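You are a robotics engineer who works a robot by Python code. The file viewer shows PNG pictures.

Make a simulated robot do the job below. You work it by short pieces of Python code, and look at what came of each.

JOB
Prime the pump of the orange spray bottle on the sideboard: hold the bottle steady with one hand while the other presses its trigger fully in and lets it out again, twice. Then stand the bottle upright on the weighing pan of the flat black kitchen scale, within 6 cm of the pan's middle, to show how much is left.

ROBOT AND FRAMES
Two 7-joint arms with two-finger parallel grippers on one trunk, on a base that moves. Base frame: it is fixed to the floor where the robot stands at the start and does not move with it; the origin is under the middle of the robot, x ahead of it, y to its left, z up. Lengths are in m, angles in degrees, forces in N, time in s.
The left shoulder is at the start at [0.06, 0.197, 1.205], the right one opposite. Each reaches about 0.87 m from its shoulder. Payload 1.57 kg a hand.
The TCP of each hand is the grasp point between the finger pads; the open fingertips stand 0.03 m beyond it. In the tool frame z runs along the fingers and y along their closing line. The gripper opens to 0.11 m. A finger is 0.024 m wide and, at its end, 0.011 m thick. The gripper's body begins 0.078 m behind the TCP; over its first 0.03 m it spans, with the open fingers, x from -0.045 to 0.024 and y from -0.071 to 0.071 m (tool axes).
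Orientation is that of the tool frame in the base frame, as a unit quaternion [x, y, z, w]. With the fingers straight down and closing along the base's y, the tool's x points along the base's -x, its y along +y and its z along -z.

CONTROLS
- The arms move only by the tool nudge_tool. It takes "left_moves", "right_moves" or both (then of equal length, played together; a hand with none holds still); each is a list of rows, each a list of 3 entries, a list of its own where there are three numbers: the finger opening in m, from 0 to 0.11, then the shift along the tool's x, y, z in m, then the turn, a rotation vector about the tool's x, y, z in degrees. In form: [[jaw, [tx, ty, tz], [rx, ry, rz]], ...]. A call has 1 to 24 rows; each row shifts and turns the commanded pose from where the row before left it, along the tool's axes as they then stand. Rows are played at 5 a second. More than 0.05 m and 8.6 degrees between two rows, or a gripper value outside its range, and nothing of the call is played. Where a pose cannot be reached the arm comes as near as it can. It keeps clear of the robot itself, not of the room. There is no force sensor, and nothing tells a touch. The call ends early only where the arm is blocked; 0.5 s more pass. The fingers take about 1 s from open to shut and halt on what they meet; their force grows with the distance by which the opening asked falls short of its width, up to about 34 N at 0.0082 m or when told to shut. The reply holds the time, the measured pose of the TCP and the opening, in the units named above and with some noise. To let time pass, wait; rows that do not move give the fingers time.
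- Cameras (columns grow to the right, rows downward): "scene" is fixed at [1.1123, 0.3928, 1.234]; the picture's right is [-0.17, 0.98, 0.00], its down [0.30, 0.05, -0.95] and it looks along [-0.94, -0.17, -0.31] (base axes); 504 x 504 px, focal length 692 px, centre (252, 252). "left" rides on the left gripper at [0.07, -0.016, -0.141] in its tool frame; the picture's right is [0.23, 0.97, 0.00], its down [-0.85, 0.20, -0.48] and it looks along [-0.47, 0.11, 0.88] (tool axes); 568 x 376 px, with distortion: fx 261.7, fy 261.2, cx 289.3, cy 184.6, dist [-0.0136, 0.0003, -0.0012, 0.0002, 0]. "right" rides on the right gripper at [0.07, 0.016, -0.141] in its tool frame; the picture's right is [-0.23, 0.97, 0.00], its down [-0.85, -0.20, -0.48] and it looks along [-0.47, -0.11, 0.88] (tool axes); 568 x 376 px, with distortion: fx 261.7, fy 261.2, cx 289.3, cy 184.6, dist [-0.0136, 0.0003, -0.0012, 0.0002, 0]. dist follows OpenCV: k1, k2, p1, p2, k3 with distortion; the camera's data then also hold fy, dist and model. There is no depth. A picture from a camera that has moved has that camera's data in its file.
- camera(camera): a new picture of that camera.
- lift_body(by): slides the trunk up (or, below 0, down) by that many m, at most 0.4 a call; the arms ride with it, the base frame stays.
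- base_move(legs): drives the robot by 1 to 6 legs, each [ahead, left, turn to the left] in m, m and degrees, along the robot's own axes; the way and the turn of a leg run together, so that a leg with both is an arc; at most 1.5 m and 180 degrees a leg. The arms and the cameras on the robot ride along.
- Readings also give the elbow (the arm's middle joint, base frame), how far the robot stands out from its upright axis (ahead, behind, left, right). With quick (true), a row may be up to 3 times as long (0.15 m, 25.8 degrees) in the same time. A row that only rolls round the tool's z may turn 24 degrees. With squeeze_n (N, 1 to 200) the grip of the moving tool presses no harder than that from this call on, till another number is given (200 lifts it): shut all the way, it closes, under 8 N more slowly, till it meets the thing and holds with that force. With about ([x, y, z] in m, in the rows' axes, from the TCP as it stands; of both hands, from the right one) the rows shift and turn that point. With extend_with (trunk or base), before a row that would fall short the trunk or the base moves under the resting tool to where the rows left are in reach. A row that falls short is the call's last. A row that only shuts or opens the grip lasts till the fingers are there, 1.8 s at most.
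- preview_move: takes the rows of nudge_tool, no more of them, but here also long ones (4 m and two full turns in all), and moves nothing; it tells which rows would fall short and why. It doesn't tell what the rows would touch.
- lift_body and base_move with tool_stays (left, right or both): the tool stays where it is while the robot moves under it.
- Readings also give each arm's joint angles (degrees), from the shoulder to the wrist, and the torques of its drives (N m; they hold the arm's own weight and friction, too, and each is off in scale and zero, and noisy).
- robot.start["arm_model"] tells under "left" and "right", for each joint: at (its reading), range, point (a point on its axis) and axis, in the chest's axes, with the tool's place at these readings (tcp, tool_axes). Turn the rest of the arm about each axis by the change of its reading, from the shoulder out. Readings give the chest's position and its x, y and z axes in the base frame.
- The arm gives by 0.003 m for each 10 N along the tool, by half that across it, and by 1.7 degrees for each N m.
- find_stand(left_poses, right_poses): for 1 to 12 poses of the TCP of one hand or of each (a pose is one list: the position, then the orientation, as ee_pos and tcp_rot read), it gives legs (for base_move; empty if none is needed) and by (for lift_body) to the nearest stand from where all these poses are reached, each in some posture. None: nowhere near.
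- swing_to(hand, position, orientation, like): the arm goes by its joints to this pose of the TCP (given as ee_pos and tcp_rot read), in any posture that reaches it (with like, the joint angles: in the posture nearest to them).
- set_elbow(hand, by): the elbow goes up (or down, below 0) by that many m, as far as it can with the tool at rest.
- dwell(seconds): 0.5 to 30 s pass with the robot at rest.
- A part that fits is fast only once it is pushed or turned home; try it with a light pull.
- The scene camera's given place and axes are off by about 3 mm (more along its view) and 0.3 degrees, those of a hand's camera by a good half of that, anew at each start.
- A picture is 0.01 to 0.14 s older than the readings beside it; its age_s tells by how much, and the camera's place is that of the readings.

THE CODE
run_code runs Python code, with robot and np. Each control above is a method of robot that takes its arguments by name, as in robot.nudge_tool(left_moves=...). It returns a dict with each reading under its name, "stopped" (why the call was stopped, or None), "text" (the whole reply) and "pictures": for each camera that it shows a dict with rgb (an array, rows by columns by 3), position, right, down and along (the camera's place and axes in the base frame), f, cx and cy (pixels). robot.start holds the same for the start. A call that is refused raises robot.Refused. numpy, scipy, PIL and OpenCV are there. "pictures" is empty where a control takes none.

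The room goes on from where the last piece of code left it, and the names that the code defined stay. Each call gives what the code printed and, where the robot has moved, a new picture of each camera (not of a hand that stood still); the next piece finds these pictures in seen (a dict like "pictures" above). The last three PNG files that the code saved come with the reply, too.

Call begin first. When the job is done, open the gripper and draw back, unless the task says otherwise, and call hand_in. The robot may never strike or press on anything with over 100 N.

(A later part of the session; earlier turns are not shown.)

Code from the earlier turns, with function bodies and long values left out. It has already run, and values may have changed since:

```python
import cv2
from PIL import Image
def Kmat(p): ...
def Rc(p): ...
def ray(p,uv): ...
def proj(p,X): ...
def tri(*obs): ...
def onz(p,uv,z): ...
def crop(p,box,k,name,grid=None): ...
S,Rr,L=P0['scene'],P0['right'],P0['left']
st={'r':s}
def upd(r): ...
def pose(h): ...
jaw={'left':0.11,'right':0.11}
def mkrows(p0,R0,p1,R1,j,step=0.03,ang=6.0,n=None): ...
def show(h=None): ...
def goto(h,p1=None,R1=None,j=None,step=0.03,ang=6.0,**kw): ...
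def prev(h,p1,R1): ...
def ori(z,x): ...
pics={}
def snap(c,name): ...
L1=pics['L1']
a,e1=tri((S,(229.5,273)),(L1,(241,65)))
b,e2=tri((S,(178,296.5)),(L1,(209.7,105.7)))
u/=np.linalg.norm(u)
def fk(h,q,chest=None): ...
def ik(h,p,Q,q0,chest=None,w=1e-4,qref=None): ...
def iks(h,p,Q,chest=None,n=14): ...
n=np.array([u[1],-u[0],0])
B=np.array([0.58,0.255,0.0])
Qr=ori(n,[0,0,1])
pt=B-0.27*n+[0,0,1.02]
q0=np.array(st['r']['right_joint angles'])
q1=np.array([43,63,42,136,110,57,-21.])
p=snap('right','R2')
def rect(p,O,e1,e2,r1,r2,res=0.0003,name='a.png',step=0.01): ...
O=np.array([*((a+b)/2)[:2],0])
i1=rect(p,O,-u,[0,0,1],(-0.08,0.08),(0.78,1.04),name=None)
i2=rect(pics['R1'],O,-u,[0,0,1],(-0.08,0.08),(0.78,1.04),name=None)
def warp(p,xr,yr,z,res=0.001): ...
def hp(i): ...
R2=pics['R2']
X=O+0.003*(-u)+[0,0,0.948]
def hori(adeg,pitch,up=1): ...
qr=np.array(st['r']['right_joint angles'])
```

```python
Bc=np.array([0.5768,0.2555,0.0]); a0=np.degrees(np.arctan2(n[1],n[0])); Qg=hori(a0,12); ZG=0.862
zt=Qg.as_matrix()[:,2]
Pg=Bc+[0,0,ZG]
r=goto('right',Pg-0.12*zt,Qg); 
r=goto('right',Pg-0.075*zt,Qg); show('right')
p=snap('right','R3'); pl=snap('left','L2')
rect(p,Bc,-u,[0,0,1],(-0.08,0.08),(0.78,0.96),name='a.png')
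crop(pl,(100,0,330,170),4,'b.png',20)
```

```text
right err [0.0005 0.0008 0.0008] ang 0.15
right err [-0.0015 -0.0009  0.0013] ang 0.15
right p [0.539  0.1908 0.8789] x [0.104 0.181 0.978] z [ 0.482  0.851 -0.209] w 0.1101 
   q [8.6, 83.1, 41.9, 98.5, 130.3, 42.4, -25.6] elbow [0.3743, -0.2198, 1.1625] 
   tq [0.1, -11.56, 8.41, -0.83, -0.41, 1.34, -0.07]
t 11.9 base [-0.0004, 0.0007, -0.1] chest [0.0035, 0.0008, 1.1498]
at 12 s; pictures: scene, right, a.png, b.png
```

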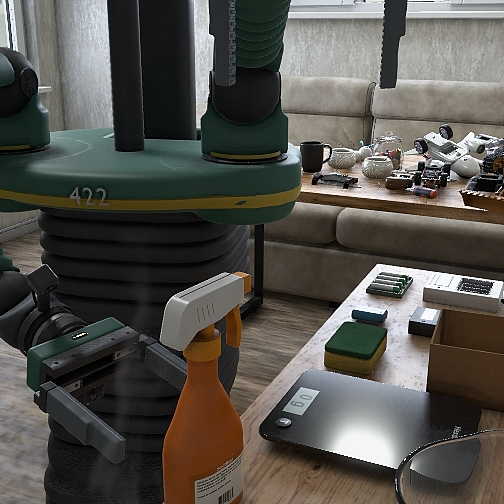

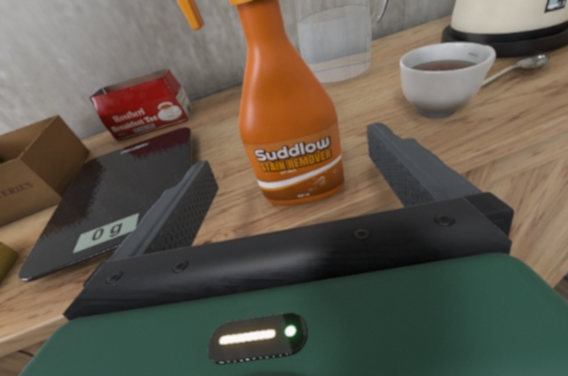

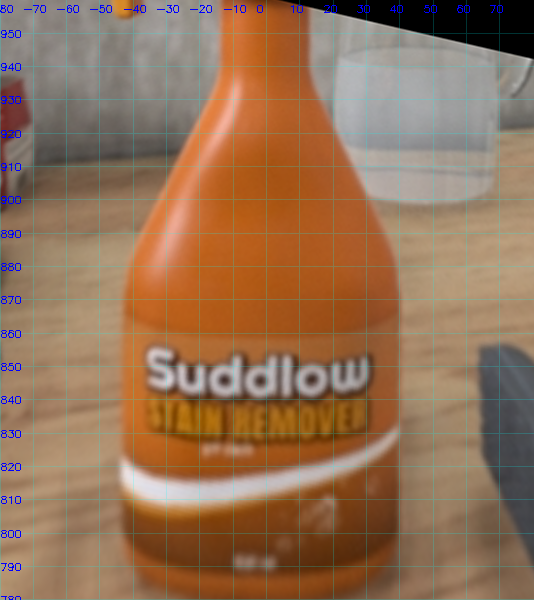

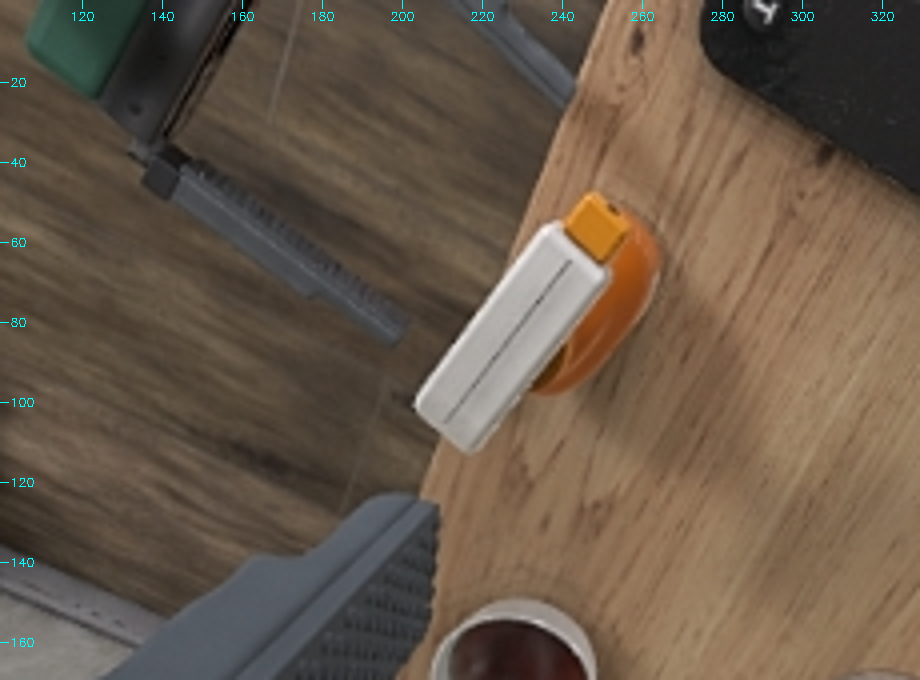

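```python
Pg=Bc+[0,0,0.860]+0.001*u
r=goto('right',Pg,Qg,step=0.015)
r=goto('right',Pg,Qg,step=0.015)
pre=snap('scene','S_pre'); preR=snap('right','R_pre')
jaw['right']=0.0
r=upd(robot.nudge_tool(right_moves=[[0.0,[0,0,0],[0,0,0]]]*3,squeeze_n=25)); show('right')
Pgrasp,Qgrasp=pose('right')
snap('left','L3');snap('right','R4');snap('scene','S4')
crop(pics['L3'],(100,0,330,170),4,'b.png',20)
```

```text
right err [ 0.0001  0.0006 -0.0009] ang 0.15
right err [-0.0008  0.0003 -0.0001] ang 0.38
right p [0.5748 0.2562 0.86  ] x [0.099 0.185 0.978] z [ 0.483  0.85  -0.21 ] w 0.08 
   q [-1.9, 89.8, 44.1, 79.4, 128.9, 35.7, -20.2] elbow [0.3689, -0.1627, 1.1274] 
   tq [1.08, -13.05, 8.03, -2.18, -0.06, 1.44, -0.04]
t 16.6 base [-0.0004, 0.0007, -0.1] chest [0.0033, 0.0018, 1.15]
at 17 s; pictures: scene, right, b.png
```

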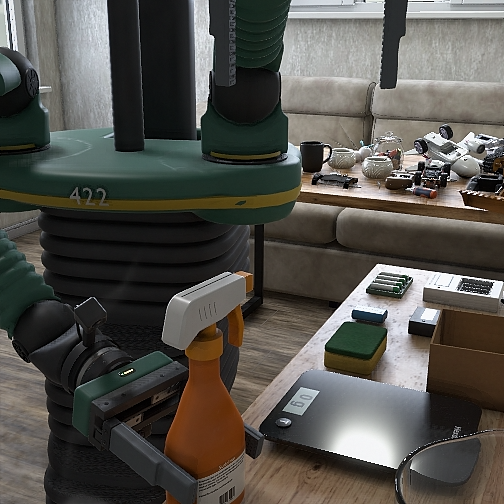

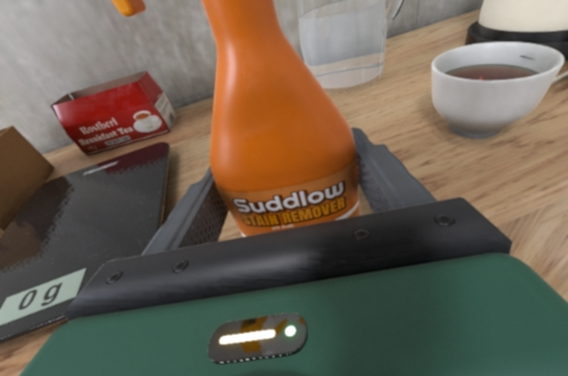

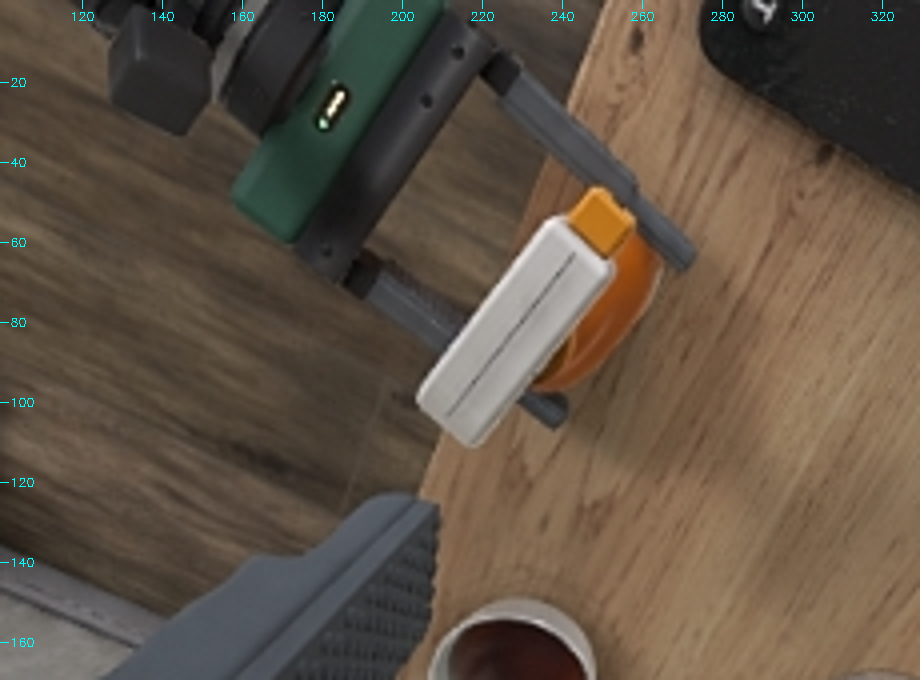

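```python
r=goto('right',Pgrasp+[0,0,0.04],Qg,step=0.01); show('right')
snap('right','R5')
def omask(im):
    h=cv2.cvtColor(im,cv2.COLOR_RGB2HSV); return ((h[...,0]>5)&(h[...,0]<22)&(h[...,1]>170)&(h[...,2]>90)).astype(np.uint8)
def cmp(p1,p2,name='a.png',box=(80,0,400,260),k=3):
    A=cv2.resize(p2['rgb'][box[1]:box[3],box[0]:box[2]],None,fx=k,fy=k,interpolation=cv2.INTER_CUBIC)
    m=omask(cv2.resize(p1['rgb'][box[1]:box[3],box[0]:box[2]],None,fx=k,fy=k,interpolation=cv2.INTER_CUBIC))
    cs,_=cv2.findContours(m,cv2.RETR_LIST,cv2.CHAIN_APPROX_NONE); cv2.drawContours(A,[c for c in cs if len(c)>60],-1,(0,255,255),1)
    Image.fromarray(A).save(name)
cmp(pics['R4'],pics['R5'])
```

```text
right err [ 0.0008  0.0004 -0.0008] ang 0.23
right p [0.5756 0.2566 0.8992] x [0.105 0.18  0.978] z [ 0.481  0.852 -0.208] w 0.08 
   q [-0.4, 83.8, 45.2, 85.0, 133.5, 35.0, -21.8] elbow [0.3706, -0.1684, 1.1599] 
   tq [0.71, -14.93, 10.99, -3.41, -0.63, 2.64, -0.11]
t 18.1 base [-0.0004, 0.0007, -0.1] chest [0.0046, 0.0025, 1.1505]
at 18 s; pictures: scene, right, a.png
```

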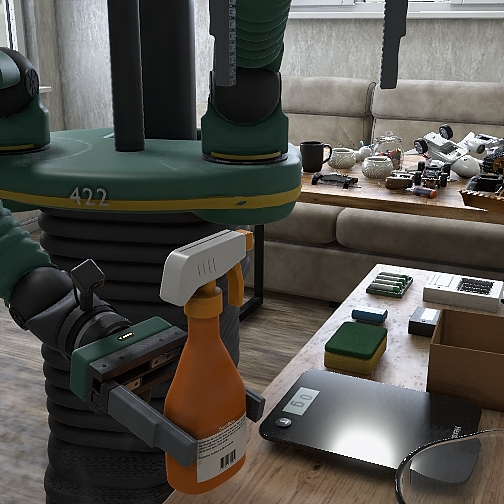

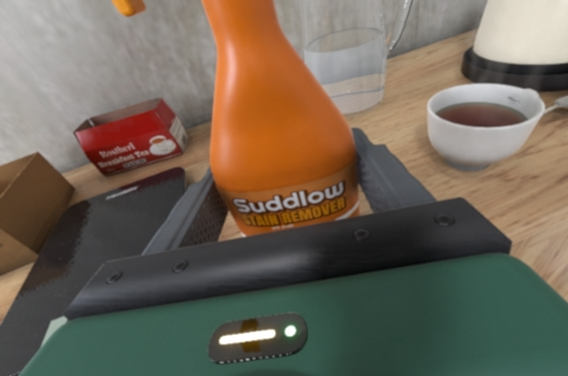

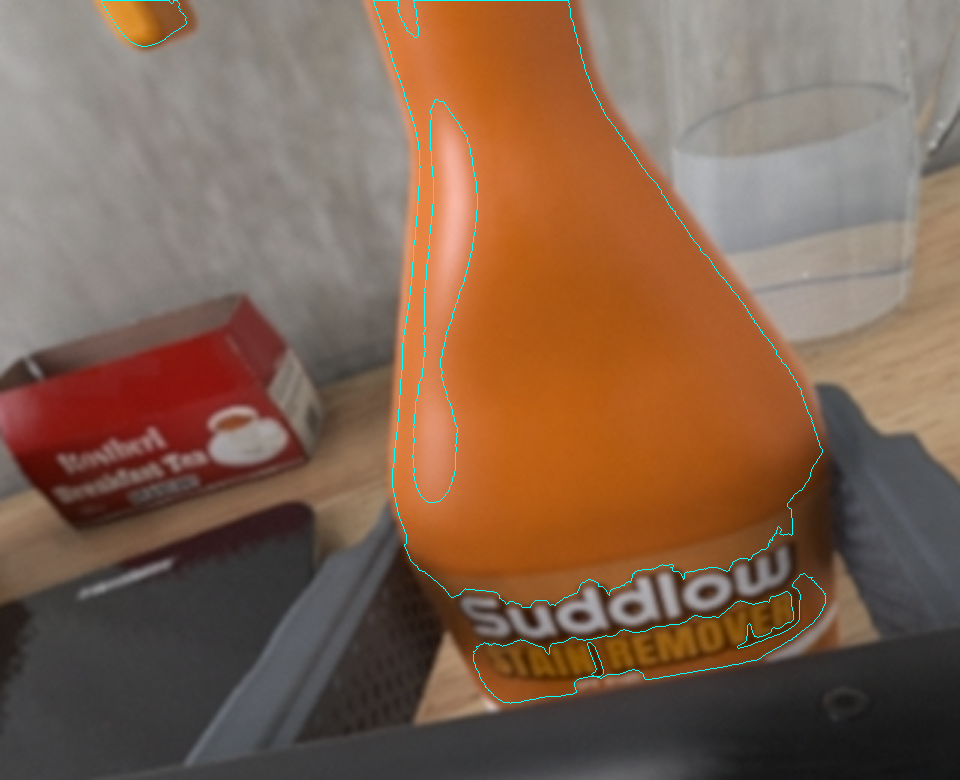

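```python
A1=70.0
Ph=np.array([0.48,0.12,0.90]); Qh=hori(A1,12)
r=goto('right',Ph,Qh,step=0.012,ang=2); show('right')
n1=np.array([np.cos(np.radians(A1)),np.sin(np.radians(A1)),0]); u1=np.array([-n1[1],n1[0],0])
Ql=hori(A1+180,10)
pl_=Ph*[1,1,0]+0.13*n1+[0,0,1.10]
q1,e=ik('left',pl_,Ql,[35,62,24,90,40,88,38],qref=[35,62,24,90,40,88,38]);print(q1.round(0),e,pl_)
q0=np.array(st['r']['left_joint angles'])
for t in np.linspace(0,1,7):
    p_,Q_,pts=fk('left',q0+(q1-q0)*t); print(p_.round(3),pts[3].round(2),pts[5].round(2))
```

```text
right err [-0.0002 -0.0001  0.0008] ang 0.29
right p [0.4798 0.1199 0.9008] x [0.072 0.197 0.978] z [ 0.339  0.917 -0.21 ] w 0.08 
   q [22.7, 76.8, 40.0, 113.7, 110.6, 41.8, -18.4] elbow [0.3504, -0.2982, 1.1964] 
   tq [-0.47, -10.8, 10.71, -0.26, -0.81, 2.58, -0.01]
t 21.5 base [-0.0004, 0.0007, -0.1] chest [0.0037, 0.0, 1.1508]
[ 46.  85.  75.  40.   1. 115.  78.] 0.01626202814868504 [0.5245 0.2422 1.1   ]
[0.578 0.337 1.225] [0.31 0.26 1.34] [0.58 0.34 1.47]
[0.576 0.315 1.16 ] [0.32 0.28 1.31] [0.61 0.36 1.4 ]
[0.568 0.29  1.111] [0.33 0.3  1.28] [0.62 0.39 1.33]
[0.556 0.266 1.082] [0.33 0.33 1.25] [0.63 0.41 1.26]
[0.545 0.247 1.073] [0.32 0.35 1.22] [0.63 0.43 1.21]
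[0.534 0.237 1.08 ] [0.32 0.37 1.19] [0.62 0.45 1.17]
[0.524 0.242 1.1  ] [0.3  0.39 1.17] [0.6  0.47 1.14]
at 22 s; pictures: scene, right
```

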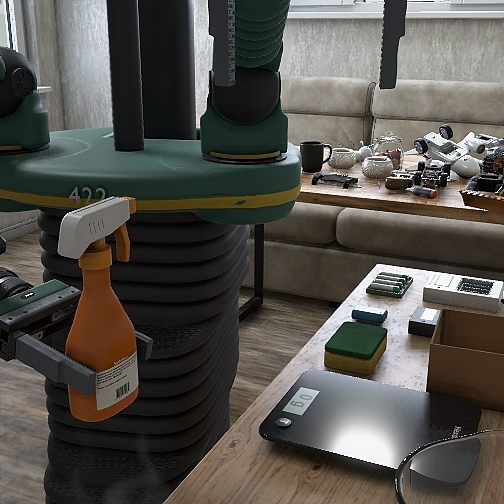

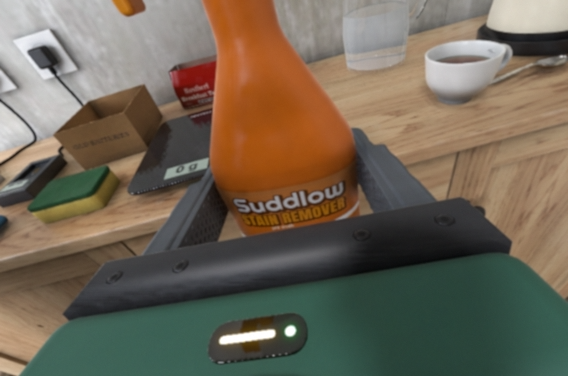

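```python
qr=np.array(st['r']['right_joint angles'])
for A_,Ph_ in [(76,[0.46,0.11,0.90]),(80,[0.46,0.10,0.90])]:
    n_=np.array([np.cos(np.radians(A_)),np.sin(np.radians(A_)),0])
    q,e=ik('right',np.array(Ph_),hori(A_,12),qr,qref=qr);print('R',q.round(0),round(e,4))
    for d,z in [(0.13,1.06),(0.08,1.01),(0,0.997)]:
        q,e=ik('left',np.array(Ph_)*[1,1,0]+d*n_+[0,0,z],hori(A_+180,10),[35,62,24,90,40,88,38],qref=[35,62,24,90,40,88,38]);print('L',q.round(0),round(e,4))
```

```text
R [ 23.  75.  37. 113.  98.  43.  -9.] 0.0
L [ 41.  65.  22.  65.  39. 108.  48.] 0.0
L [39. 66. 22. 75. 38. 98. 41.] 0.0
L [35. 62. 25. 89. 42. 86. 37.] 0.0
R [ 21.  73.  33. 110.  90.  46.   0.] 0.0
L [ 43.  60.  22.  74.  41. 102.  45.] 0.0
L [40. 63. 22. 82. 41. 93. 39.] 0.0
L [36. 60. 25. 94. 45. 81. 35.] 0.0
at 22 s; pictures: none, as the robot has not moved
```

```python
A1=77.0
Ph=np.array([0.46,0.105,0.90]); Qh=hori(A1,12)
r=goto('right',Ph,Qh,step=0.012,ang=2)
n1=np.array([np.cos(np.radians(A1)),np.sin(np.radians(A1)),0]); u1=np.array([-n1[1],n1[0],0])
Ql=hori(A1+180,10)
pl_=Ph*[1,1,0]+0.13*n1+0.015*u1+[0,0,1.06]
q1,e=ik('left',pl_,Ql,[41,63,22,68,40,105,46],qref=[41,63,22,68,40,105,46]);print(q1.round(0),e,pl_)
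q0=np.array(st['r']['left_joint angles'])
for t in np.linspace(0,1,7):
    p_,Q_,pts=fk('left',q0+(q1-q0)*t); print(p_.round(3),pts[3].round(2),pts[5].round(2))
try:
    r=upd(robot.swing_to(hand='left',position=[float(x) for x in pl_],orientation=[float(x) for x in Ql.as_quat()],like=[float(x) for x in q1])); show()
    p=snap('left','L4')
    rect(p,pose('right')[0]*[1,1,0],u1,[0,0,1],(-0.08,0.08),(0.88,1.09),res=0.00025,name='a.png')
except robot.Refused as e: print(e)
```

```text
right err [ 0.0002 -0.0005 -0.0021] ang 0.36
[ 43.  61.  21.  72.  39. 105.  45.] 2.847312772271587e-06 [0.4746 0.235  1.06  ]
[0.578 0.337 1.225] [0.31 0.26 1.34] [0.58 0.34 1.47]
[0.565 0.328 1.168] [0.31 0.28 1.33] [0.59 0.38 1.4 ]
[0.547 0.314 1.123] [0.31 0.3  1.32] [0.6  0.41 1.34]
[0.526 0.295 1.089] [0.3  0.32 1.3 ] [0.59 0.44 1.28]
[0.506 0.274 1.068] [0.3  0.34 1.29] [0.58 0.46 1.21]
[0.489 0.253 1.059] [0.29 0.36 1.28] [0.56 0.47 1.15]
[0.475 0.235 1.06 ] [0.28 0.38 1.27] [0.53 0.47 1.1 ]
left p [0.4742 0.2355 1.0597] x [-0.037 -0.17   0.985] z [-0.22  -0.96  -0.174] w 0.1099 
   q [42.4, 59.9, 20.7, 73.7, 39.5, 105.1, 44.1] elbow [0.2789, 0.3819, 1.2768] 
   tq [1.4, -17.45, 2.81, -5.68, 0.93, 0.97, 0.06]
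right p [0.4604 0.1044 0.8978] x [0.046 0.2   0.979] z [ 0.222  0.953 -0.205] w 0.08 
   q [24.5, 75.3, 37.7, 113.0, 95.0, 42.2, -7.0] elbow [0.3492, -0.3031, 1.1998] 
   tq [0.13, -10.92, 10.53, 0.09, -0.3, 2.77, -0.02]
t 24.7 base [-0.0004, 0.0007, -0.1] chest [0.0051, 0.0018, 1.1486]
at 25 s; pictures: scene, right, left, a.png
```

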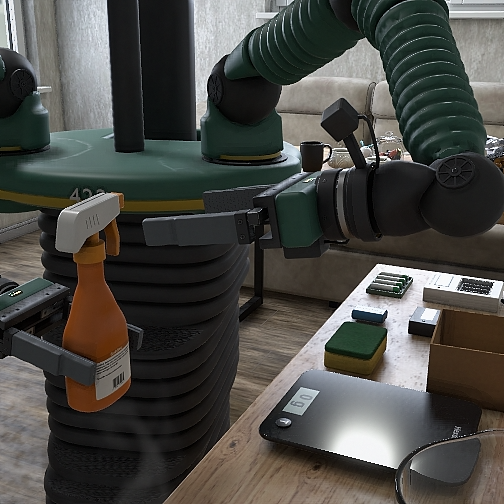

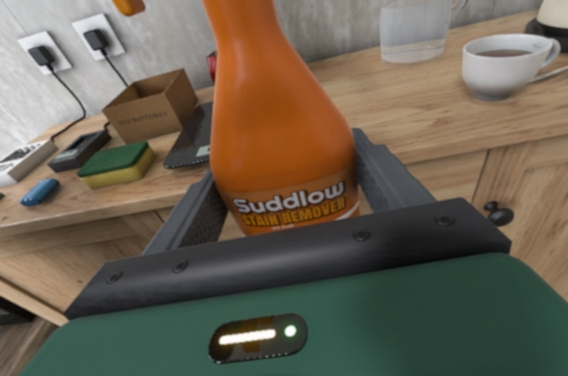

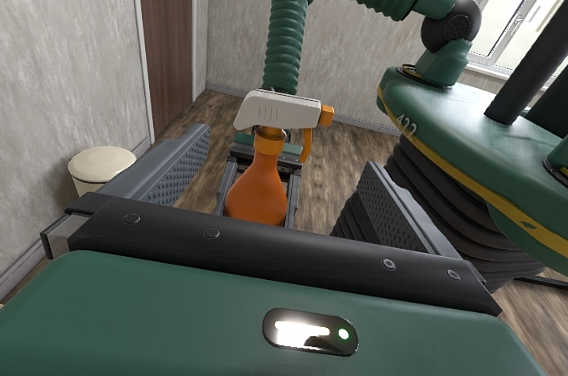

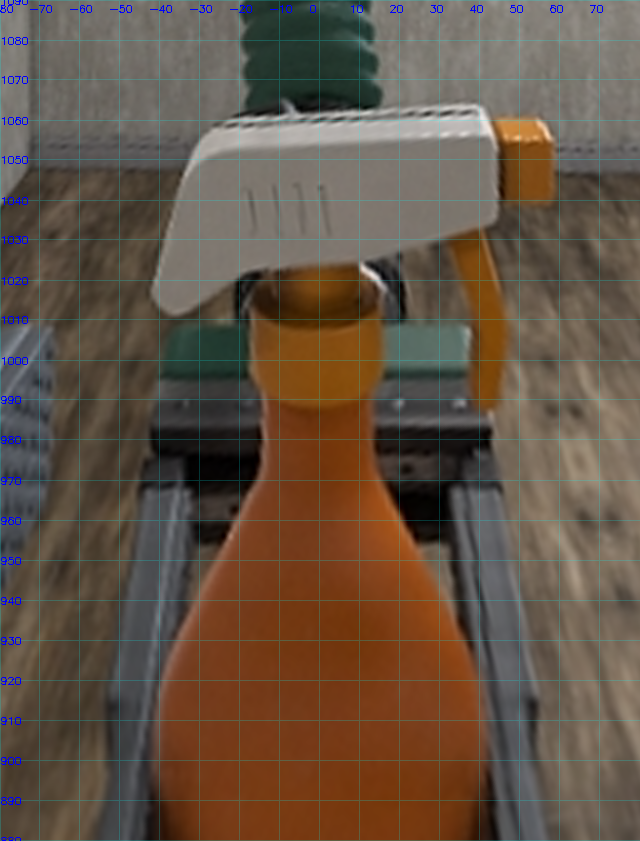

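```python
C=pose('right')[0]*[1,1,0]; ztl=Ql.as_matrix()[:,2]
Pc=C+0.0155*u1+[0,0,0.996]
Pl=Pc-0.006*ztl
r=goto('left',Pl-0.055*ztl,Ql,j=0.085,step=0.02)
r=goto('left',Pl-0.055*ztl,Ql); show('left')
p=snap('left','L5')
rect(p,C,u1,[0,0,1],(-0.08,0.08),(0.93,1.07),res=0.0002,name='a.png')
crop(snap('scene','S5'),(30,170,230,320),5,'b.png',20)
```

```text
left err [-0.0002  0.0005  0.0014] ang 0.24
left err [ 0.0008 -0.0013 -0.0007] ang 0.47
left p [0.4596 0.1651 1.0059] x [-0.043 -0.168  0.985] z [-0.228 -0.958 -0.174] w 0.0851 
   q [38.7, 61.2, 21.6, 85.3, 40.2, 92.5, 37.1] elbow [0.2934, 0.368, 1.2669] 
   tq [0.14, -15.67, 3.77, -4.97, 0.88, 1.11, 0.04]
t 27.5 base [-0.0004, 0.0007, -0.1] chest [0.0049, 0.0017, 1.1486]
at 28 s; pictures: scene, left, a.png, b.png
```

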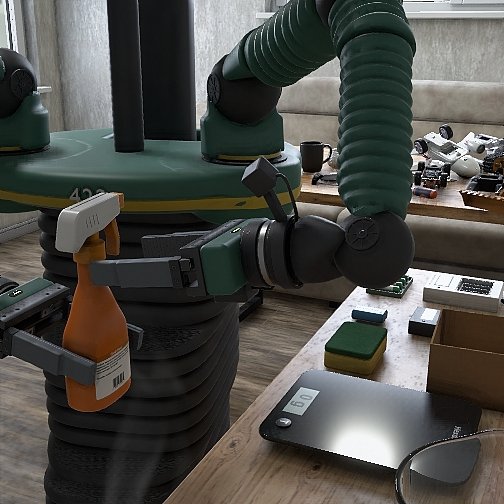

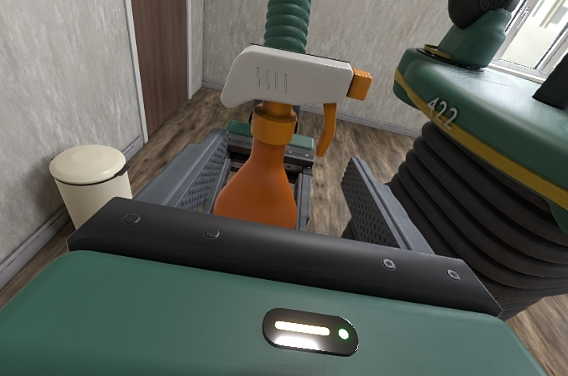

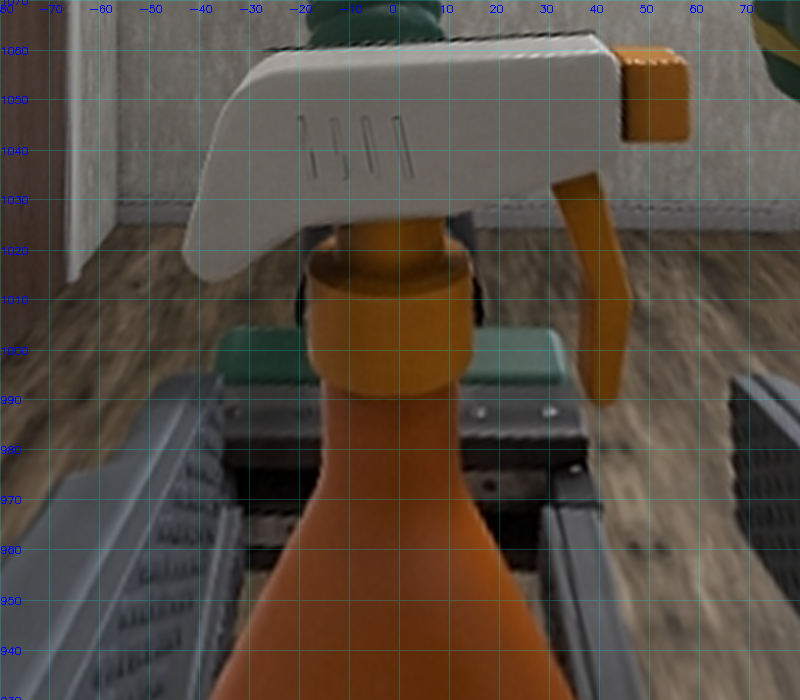

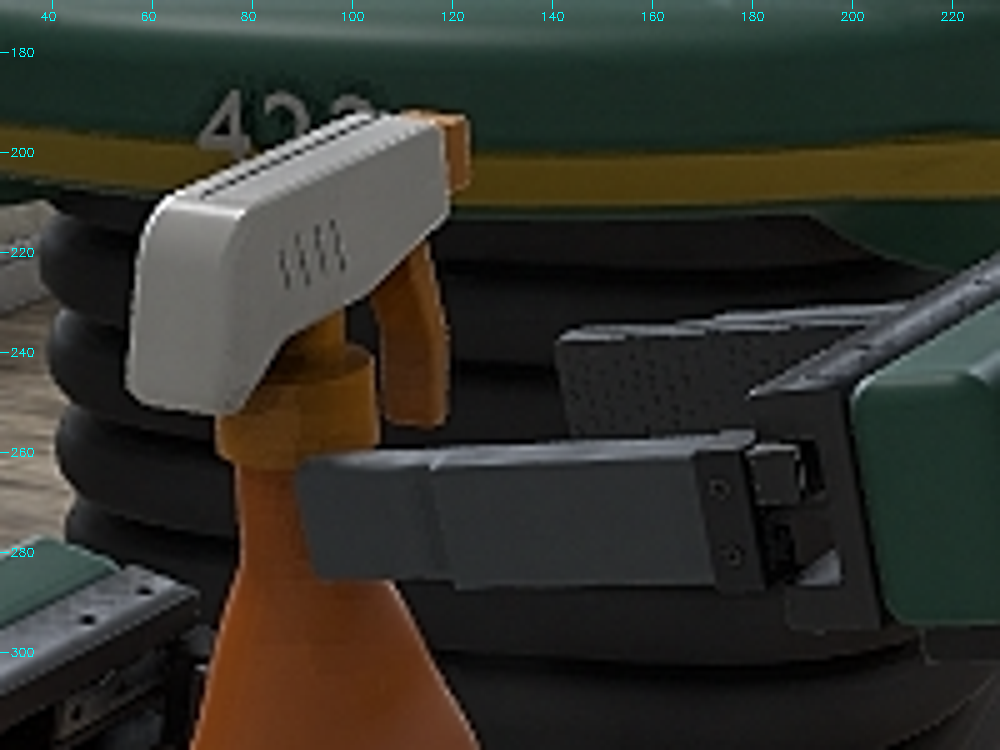

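```python
Pc=C+0.0145*u1+[0,0,0.9965]; Pl=Pc-0.006*ztl
r=goto('left',Pl,Ql,j=0.085,step=0.012)
r=goto('left',Pl,Ql,j=0.070); 
def rel():
    p,Q=pose('left'); pr,_=pose('right'); d=p-C
    print('t',st['r']['time_s'],'L u,n,z',round(d@u1,4),round(d@n1,4),round(p[2],4),'w',st['r']['left_width'],'| R u,n,z',round((pr-C)@u1,4),round((pr-C)@n1,4),pr[2],'w',st['r']['right_width'],'Rtq',st['r']['right_joint torques'],'Ltq',st['r']['left_joint torques'])
rel()
p=snap('left','L6')
rect(p,C,u1,[0,0,1],(-0.08,0.08),(0.93,1.07),res=0.0002,name='a.png')
crop(snap('scene','S6'),(30,170,230,320),5,'b.png',20)
snap('right','R6');
```

```text
left err [-0.0005  0.0012 -0.0013] ang 0.16
left err [ 0.0007 -0.001   0.0002] ang 0.23
t 29.7 L u,n,z 0.0136 0.0051 0.9977 w 0.0702 | R u,n,z 0.0001 -0.0001 0.898 w 0.08 Rtq [0.2, -10.92, 10.2, 0.33, -0.32, 2.77, -0.03] Ltq [0.79, -15.54, 3.93, -4.28, 0.75, 1.07, 0.0]
at 30 s; pictures: scene, left, a.png, b.png
```

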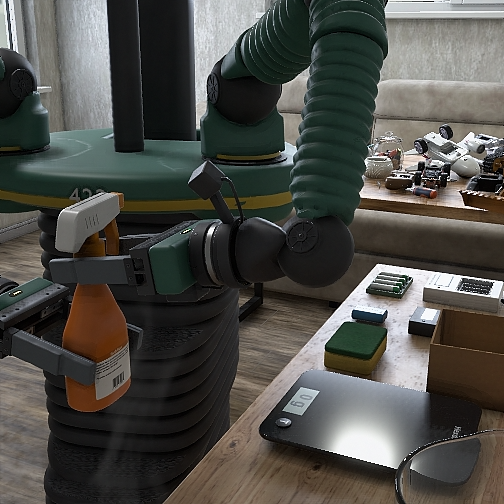

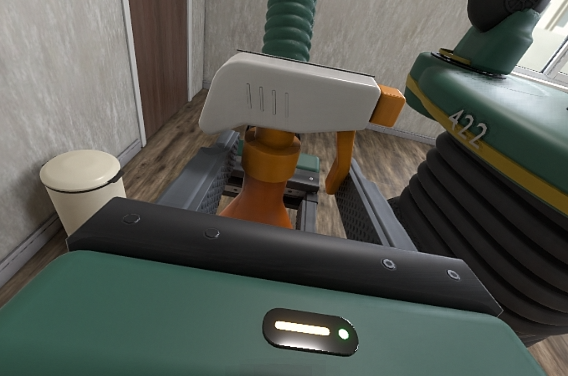

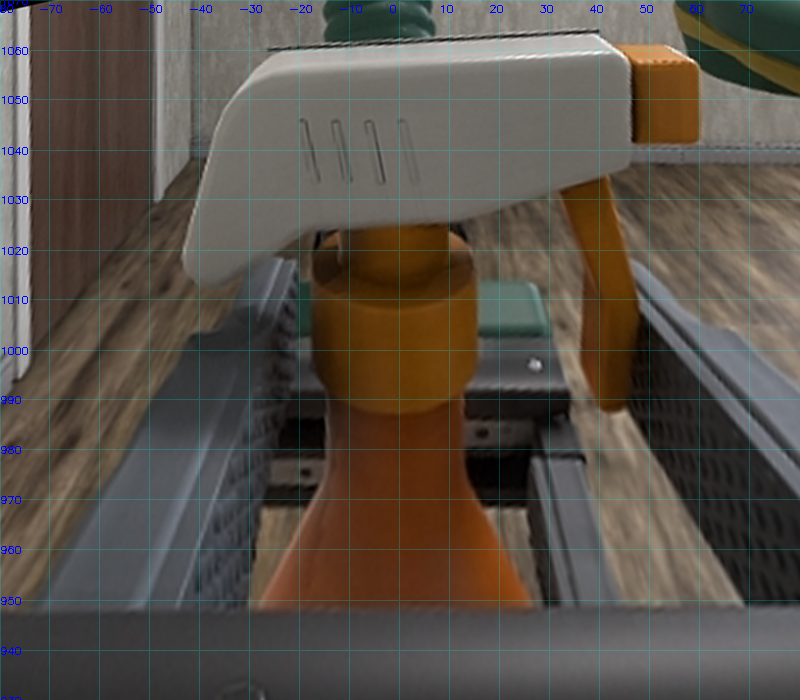

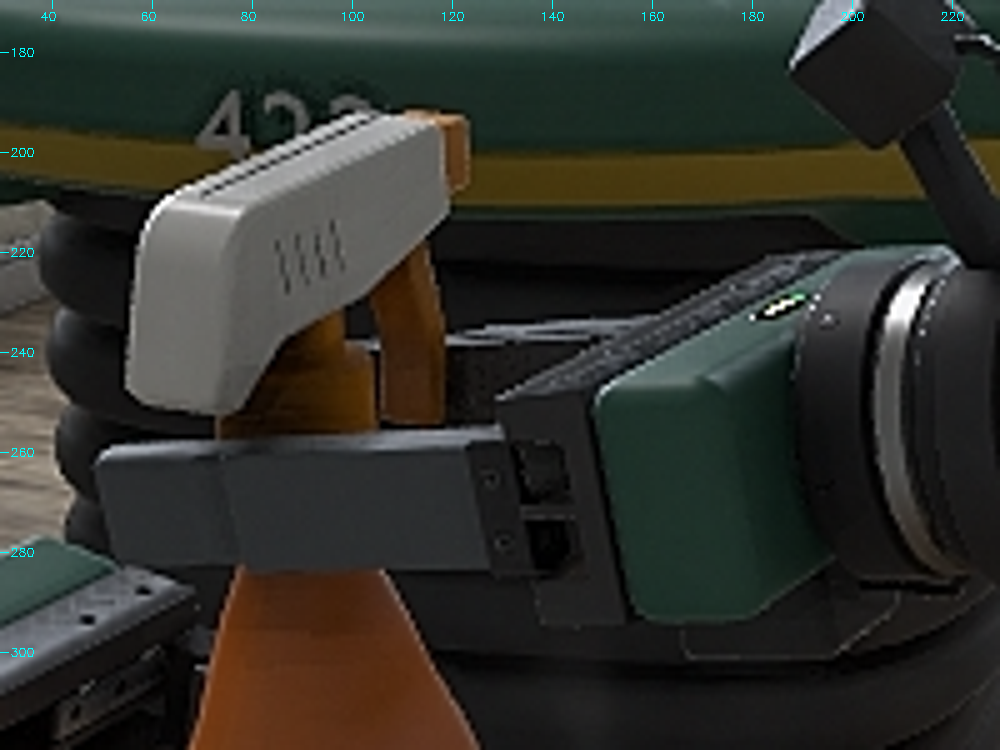

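```python
def lrows(lst):
    r=upd(robot.nudge_tool(left_moves=[[float(w),[0,float(dy),0],[0,0,0]] for w,dy in lst])); jaw['left']=lst[-1][0]; rel(); return r
def look(tag):
    p=snap('left',tag); return rect(p,C,u1,[0,0,1],(-0.05,0.07),(0.96,1.07),res=0.00022,name=None)
lrows([(0.064,0.0005),(0.060,-0.0015),(0.056,-0.0015),(0.052,-0.0015)])
i1=look('P1a')
lrows([(0.046,-0.0022),(0.046,0)])
i2=look('P1b')
Image.fromarray(np.hstack([i1,i2])).save('a.png')
```

```text
t 31.0 L u,n,z 0.0109 0.0045 0.9984 w 0.0535 | R u,n,z 0.0015 -0.0005 0.8985 w 0.08 Rtq [0.44, -10.94, 8.93, 0.6, -0.65, 2.19, -0.37] Ltq [0.56, -15.79, 4.22, -4.98, 1.23, 1.36, 0.24]
t 31.4 L u,n,z 0.0084 0.005 0.9986 w 0.0513 | R u,n,z 0.0011 -0.0007 0.8985 w 0.0799 Rtq [-0.27, -10.5, 8.65, 0.97, -1.28, 2.1, -0.45] Ltq [0.91, -16.08, 4.38, -5.45, 1.49, 1.26, 0.22]
at 31 s; pictures: scene, right, left, a.png
```

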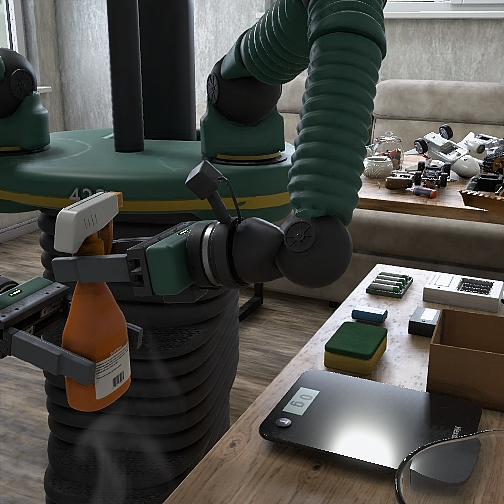

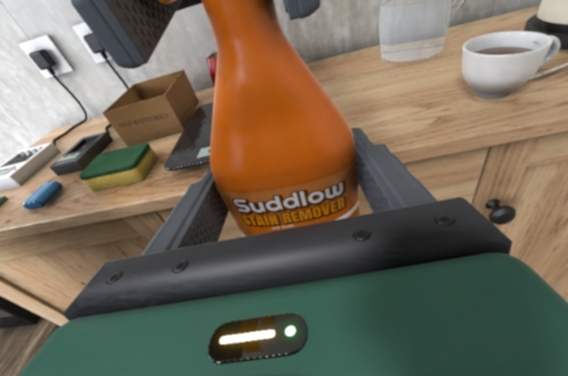

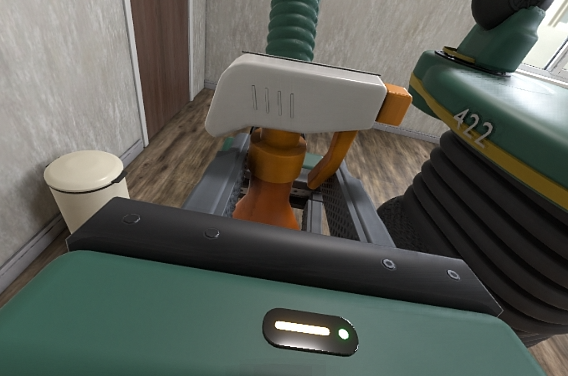

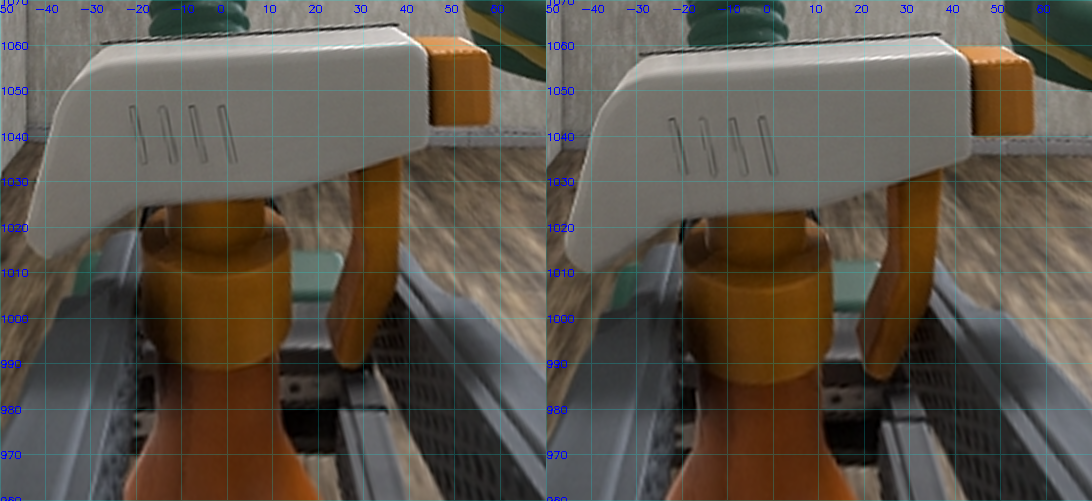

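```python
lrows([(0.040,0.0008),(0.040,0),(0.040,0)])
i1=look('P1c')
lrows([(0.034,0),(0.034,0),(0.034,0)])
i2=look('P1d')
Image.fromarray(np.hstack([i1,i2])).save('a.png')
crop(snap('scene','S7'),(30,170,230,320),5,'b.png',20)
```

```text
t 32.2 L u,n,z 0.0089 0.0052 0.9983 w 0.051 | R u,n,z 0.0018 -0.0007 0.8983 w 0.0799 Rtq [-0.52, -10.5, 9.57, 0.82, -0.92, 2.33, -0.57] Ltq [0.81, -16.06, 4.18, -4.73, 1.17, 1.35, 0.36]
t 33.0 L u,n,z 0.0088 0.0052 0.9983 w 0.051 | R u,n,z 0.0018 -0.0007 0.8983 w 0.0799 Rtq [-0.24, -10.46, 9.22, 0.54, -1.03, 2.34, -0.51] Ltq [0.92, -15.85, 4.26, -4.68, 1.2, 1.3, 0.33]
at 33 s; pictures: scene, a.png, b.png
```

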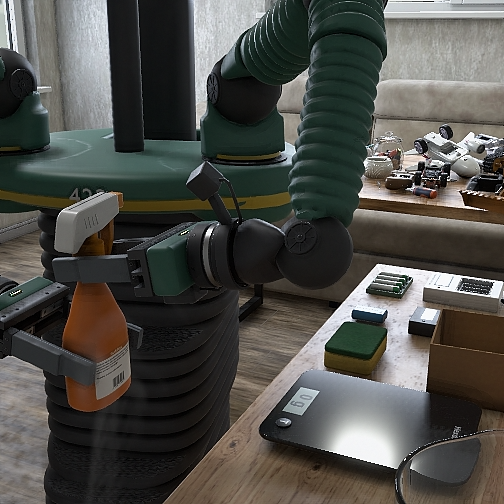

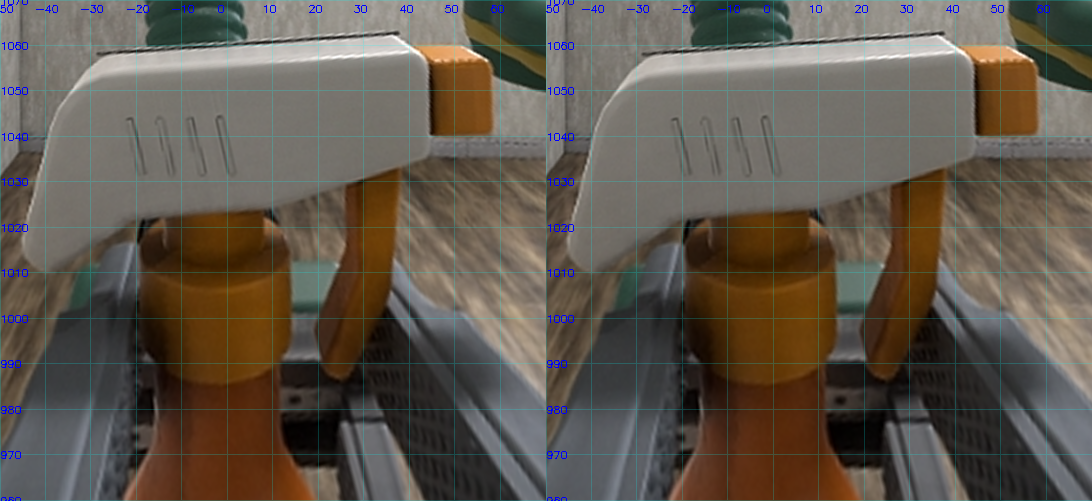

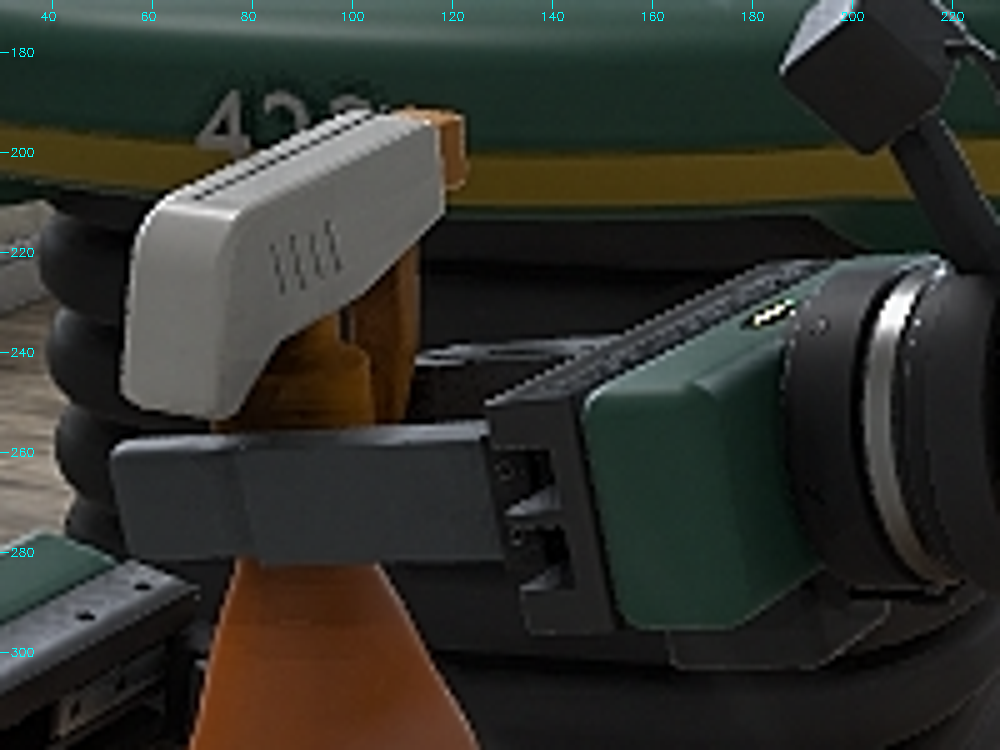

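```python
lrows([(0.050,0),(0.055,0.0015),(0.060,0.002),(0.066,0.002),(0.074,0.0005),(0.074,0),(0.074,0)])
upd(robot.dwell(seconds=1.0)); rel()
i2=look('P1r')
i1=rect(pics['L6'],C,u1,[0,0,1],(-0.05,0.07),(0.96,1.07),res=0.00022,name=None)
Image.fromarray(np.hstack([i1,i2])).save('a.png')
cmp(pics['R5'],snap('right','R7'),'b.png')
```

```text
t 34.8 L u,n,z 0.0146 0.0059 0.996 w 0.074 | R u,n,z 0.0019 -0.0007 0.898 w 0.0799 Rtq [0.06, -11.28, 10.24, -0.14, -0.34, 2.76, -0.04] Ltq [0.78, -15.3, 3.8, -4.24, 0.76, 1.09, 0.0]
t 35.8 L u,n,z 0.0146 0.0059 0.996 w 0.074 | R u,n,z 0.0019 -0.0008 0.898 w 0.0799 Rtq [0.19, -10.95, 10.19, -0.12, -0.25, 2.81, 0.0] Ltq [0.76, -15.31, 3.8, -4.39, 0.74, 1.05, -0.01]
at 36 s; pictures: scene, right, left, a.png, b.png
```

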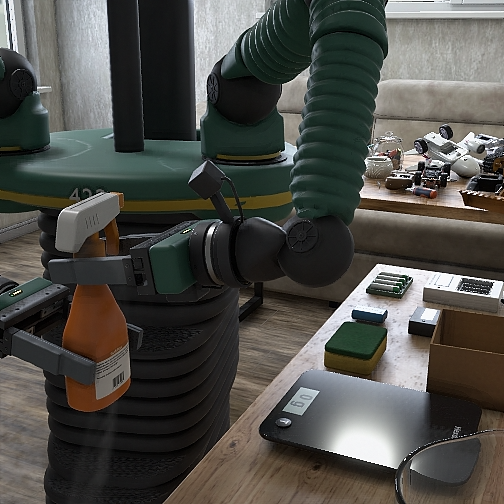

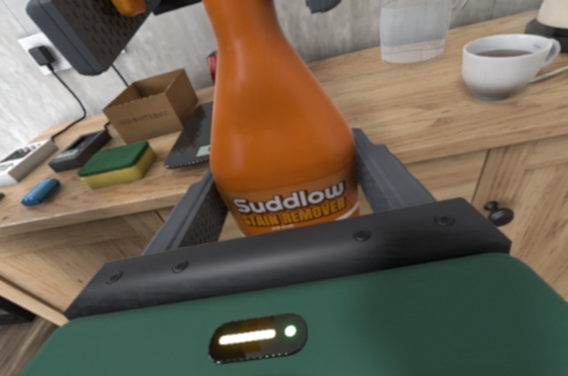

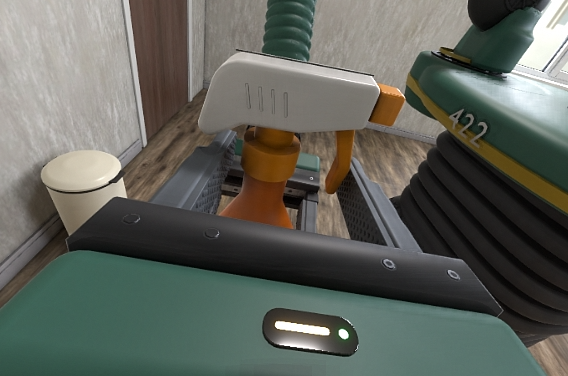

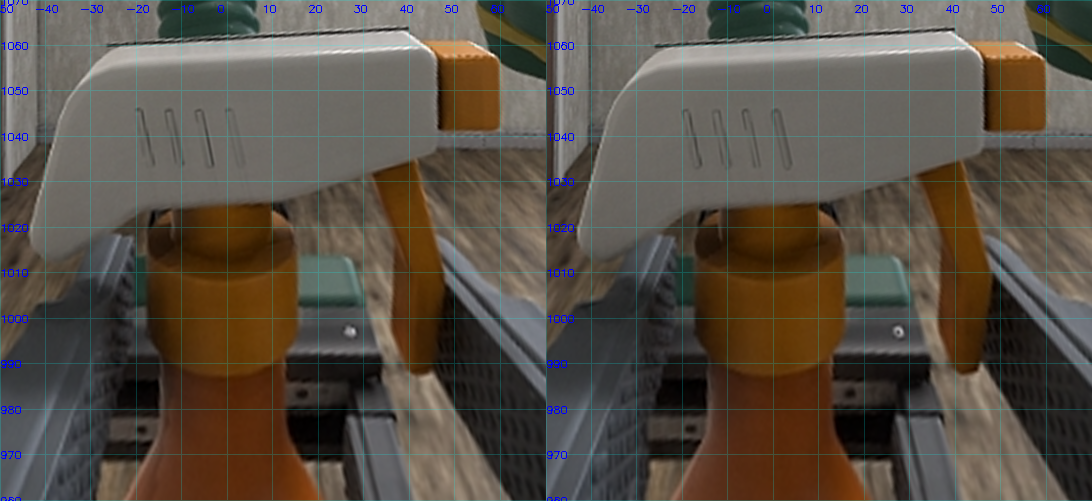

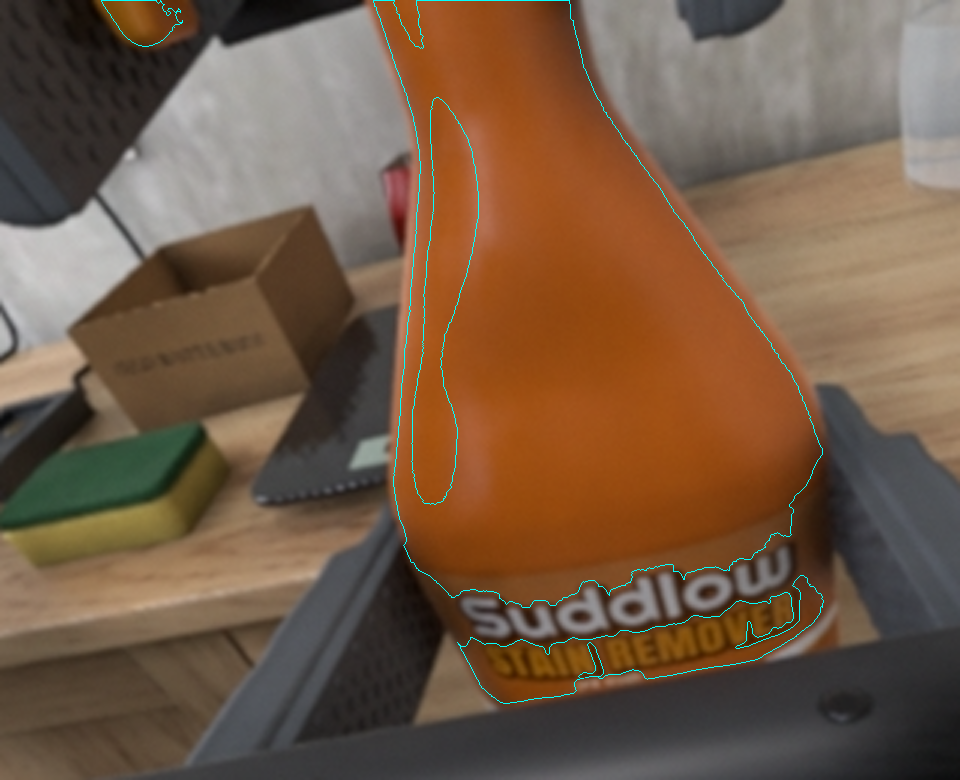

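```python
lrows([(0.066,0.0005),(0.061,-0.0015),(0.056,-0.002),(0.051,-0.0015),(0.046,-0.0005),(0.040,0),(0.036,0),(0.036,0),(0.036,0)])
i2=look('P2')
i1=rect(pics['P1d'],C,u1,[0,0,1],(-0.05,0.07),(0.96,1.07),res=0.00022,name=None)
Image.fromarray(np.hstack([i1,i2])).save('a.png')
```

```text
t 38.3 L u,n,z 0.0089 0.0061 0.9981 w 0.0512 | R u,n,z 0.0019 -0.0005 0.8984 w 0.0799 Rtq [0.36, -10.86, 9.02, 0.02, -0.56, 2.14, -0.31] Ltq [0.94, -16.23, 4.02, -4.55, 0.95, 1.46, 0.27]
at 38 s; pictures: scene, left, a.png
```

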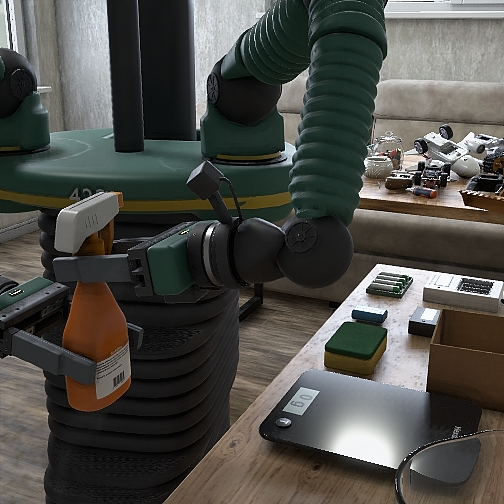

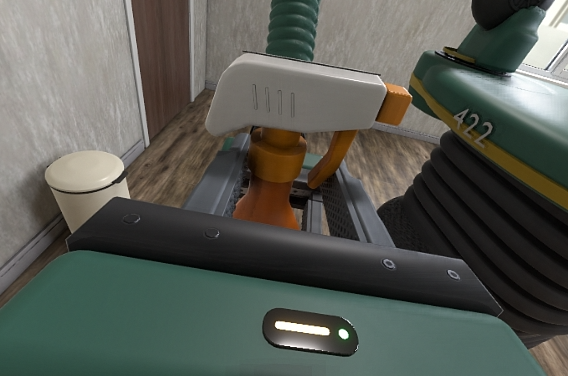

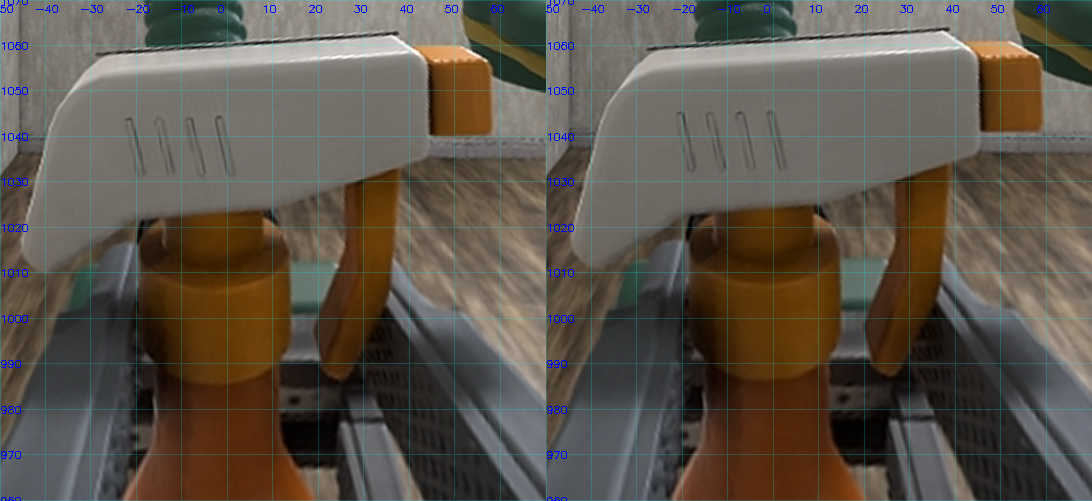

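```python
lrows([(0.050,0),(0.055,0.0015),(0.060,0.002),(0.066,0.002),(0.076,0.0005),(0.085,0),(0.085,0)])
upd(robot.dwell(seconds=1.0)); rel()
i2=look('P2r')
i1=rect(pics['L6'],C,u1,[0,0,1],(-0.05,0.07),(0.96,1.07),res=0.00022,name=None)
Image.fromarray(np.hstack([i1,i2])).save('a.png')
r=goto('left',pose('left')[0]-0.11*ztl,Ql,step=0.015); show()
cmp(pics['R5'],snap('right','R8'),'b.png')
```

```text
t 40.3 L u,n,z 0.0152 0.0058 0.9985 w 0.0849 | R u,n,z 0.0018 -0.0007 0.898 w 0.0799 Rtq [0.09, -10.76, 10.49, 0.08, -0.33, 2.78, -0.04] Ltq [0.5, -15.23, 3.83, -4.41, 0.75, 1.06, 0.0]
t 41.3 L u,n,z 0.0152 0.0058 0.9985 w 0.0849 | R u,n,z 0.0019 -0.0008 0.898 w 0.0799 Rtq [0.44, -10.81, 10.16, 0.08, -0.31, 2.77, -0.03] Ltq [0.68, -15.2, 3.91, -4.49, 0.73, 1.09, -0.01]
left err [ 0.0009 -0.0002 -0.0004] ang 0.41
left p [0.4722 0.2189 1.0172] x [-0.04  -0.163  0.986] z [-0.225 -0.96  -0.168] w 0.0849 
   q [40.9, 64.0, 20.1, 75.1, 38.4, 100.9, 40.3] elbow [0.2878, 0.3799, 1.2588] 
   tq [0.63, -16.97, 3.61, -4.95, 0.89, 0.94, -0.04]
right p [0.4585 0.1042 0.898 ] x [0.046 0.202 0.978] z [ 0.224  0.952 -0.207] w 0.0799 
   q [24.5, 75.2, 37.7, 113.1, 95.0, 42.2, -7.1] elbow [0.3481, -0.3053, 1.2028] 
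   tq [0.11, -10.6, 10.06, 0.14, -0.33, 2.78, -0.01]
t 43.5 base [-0.0004, 0.0007, -0.1] chest [0.0049, 0.0019, 1.1486]
at 43 s; pictures: scene, left, a.png, b.png
```

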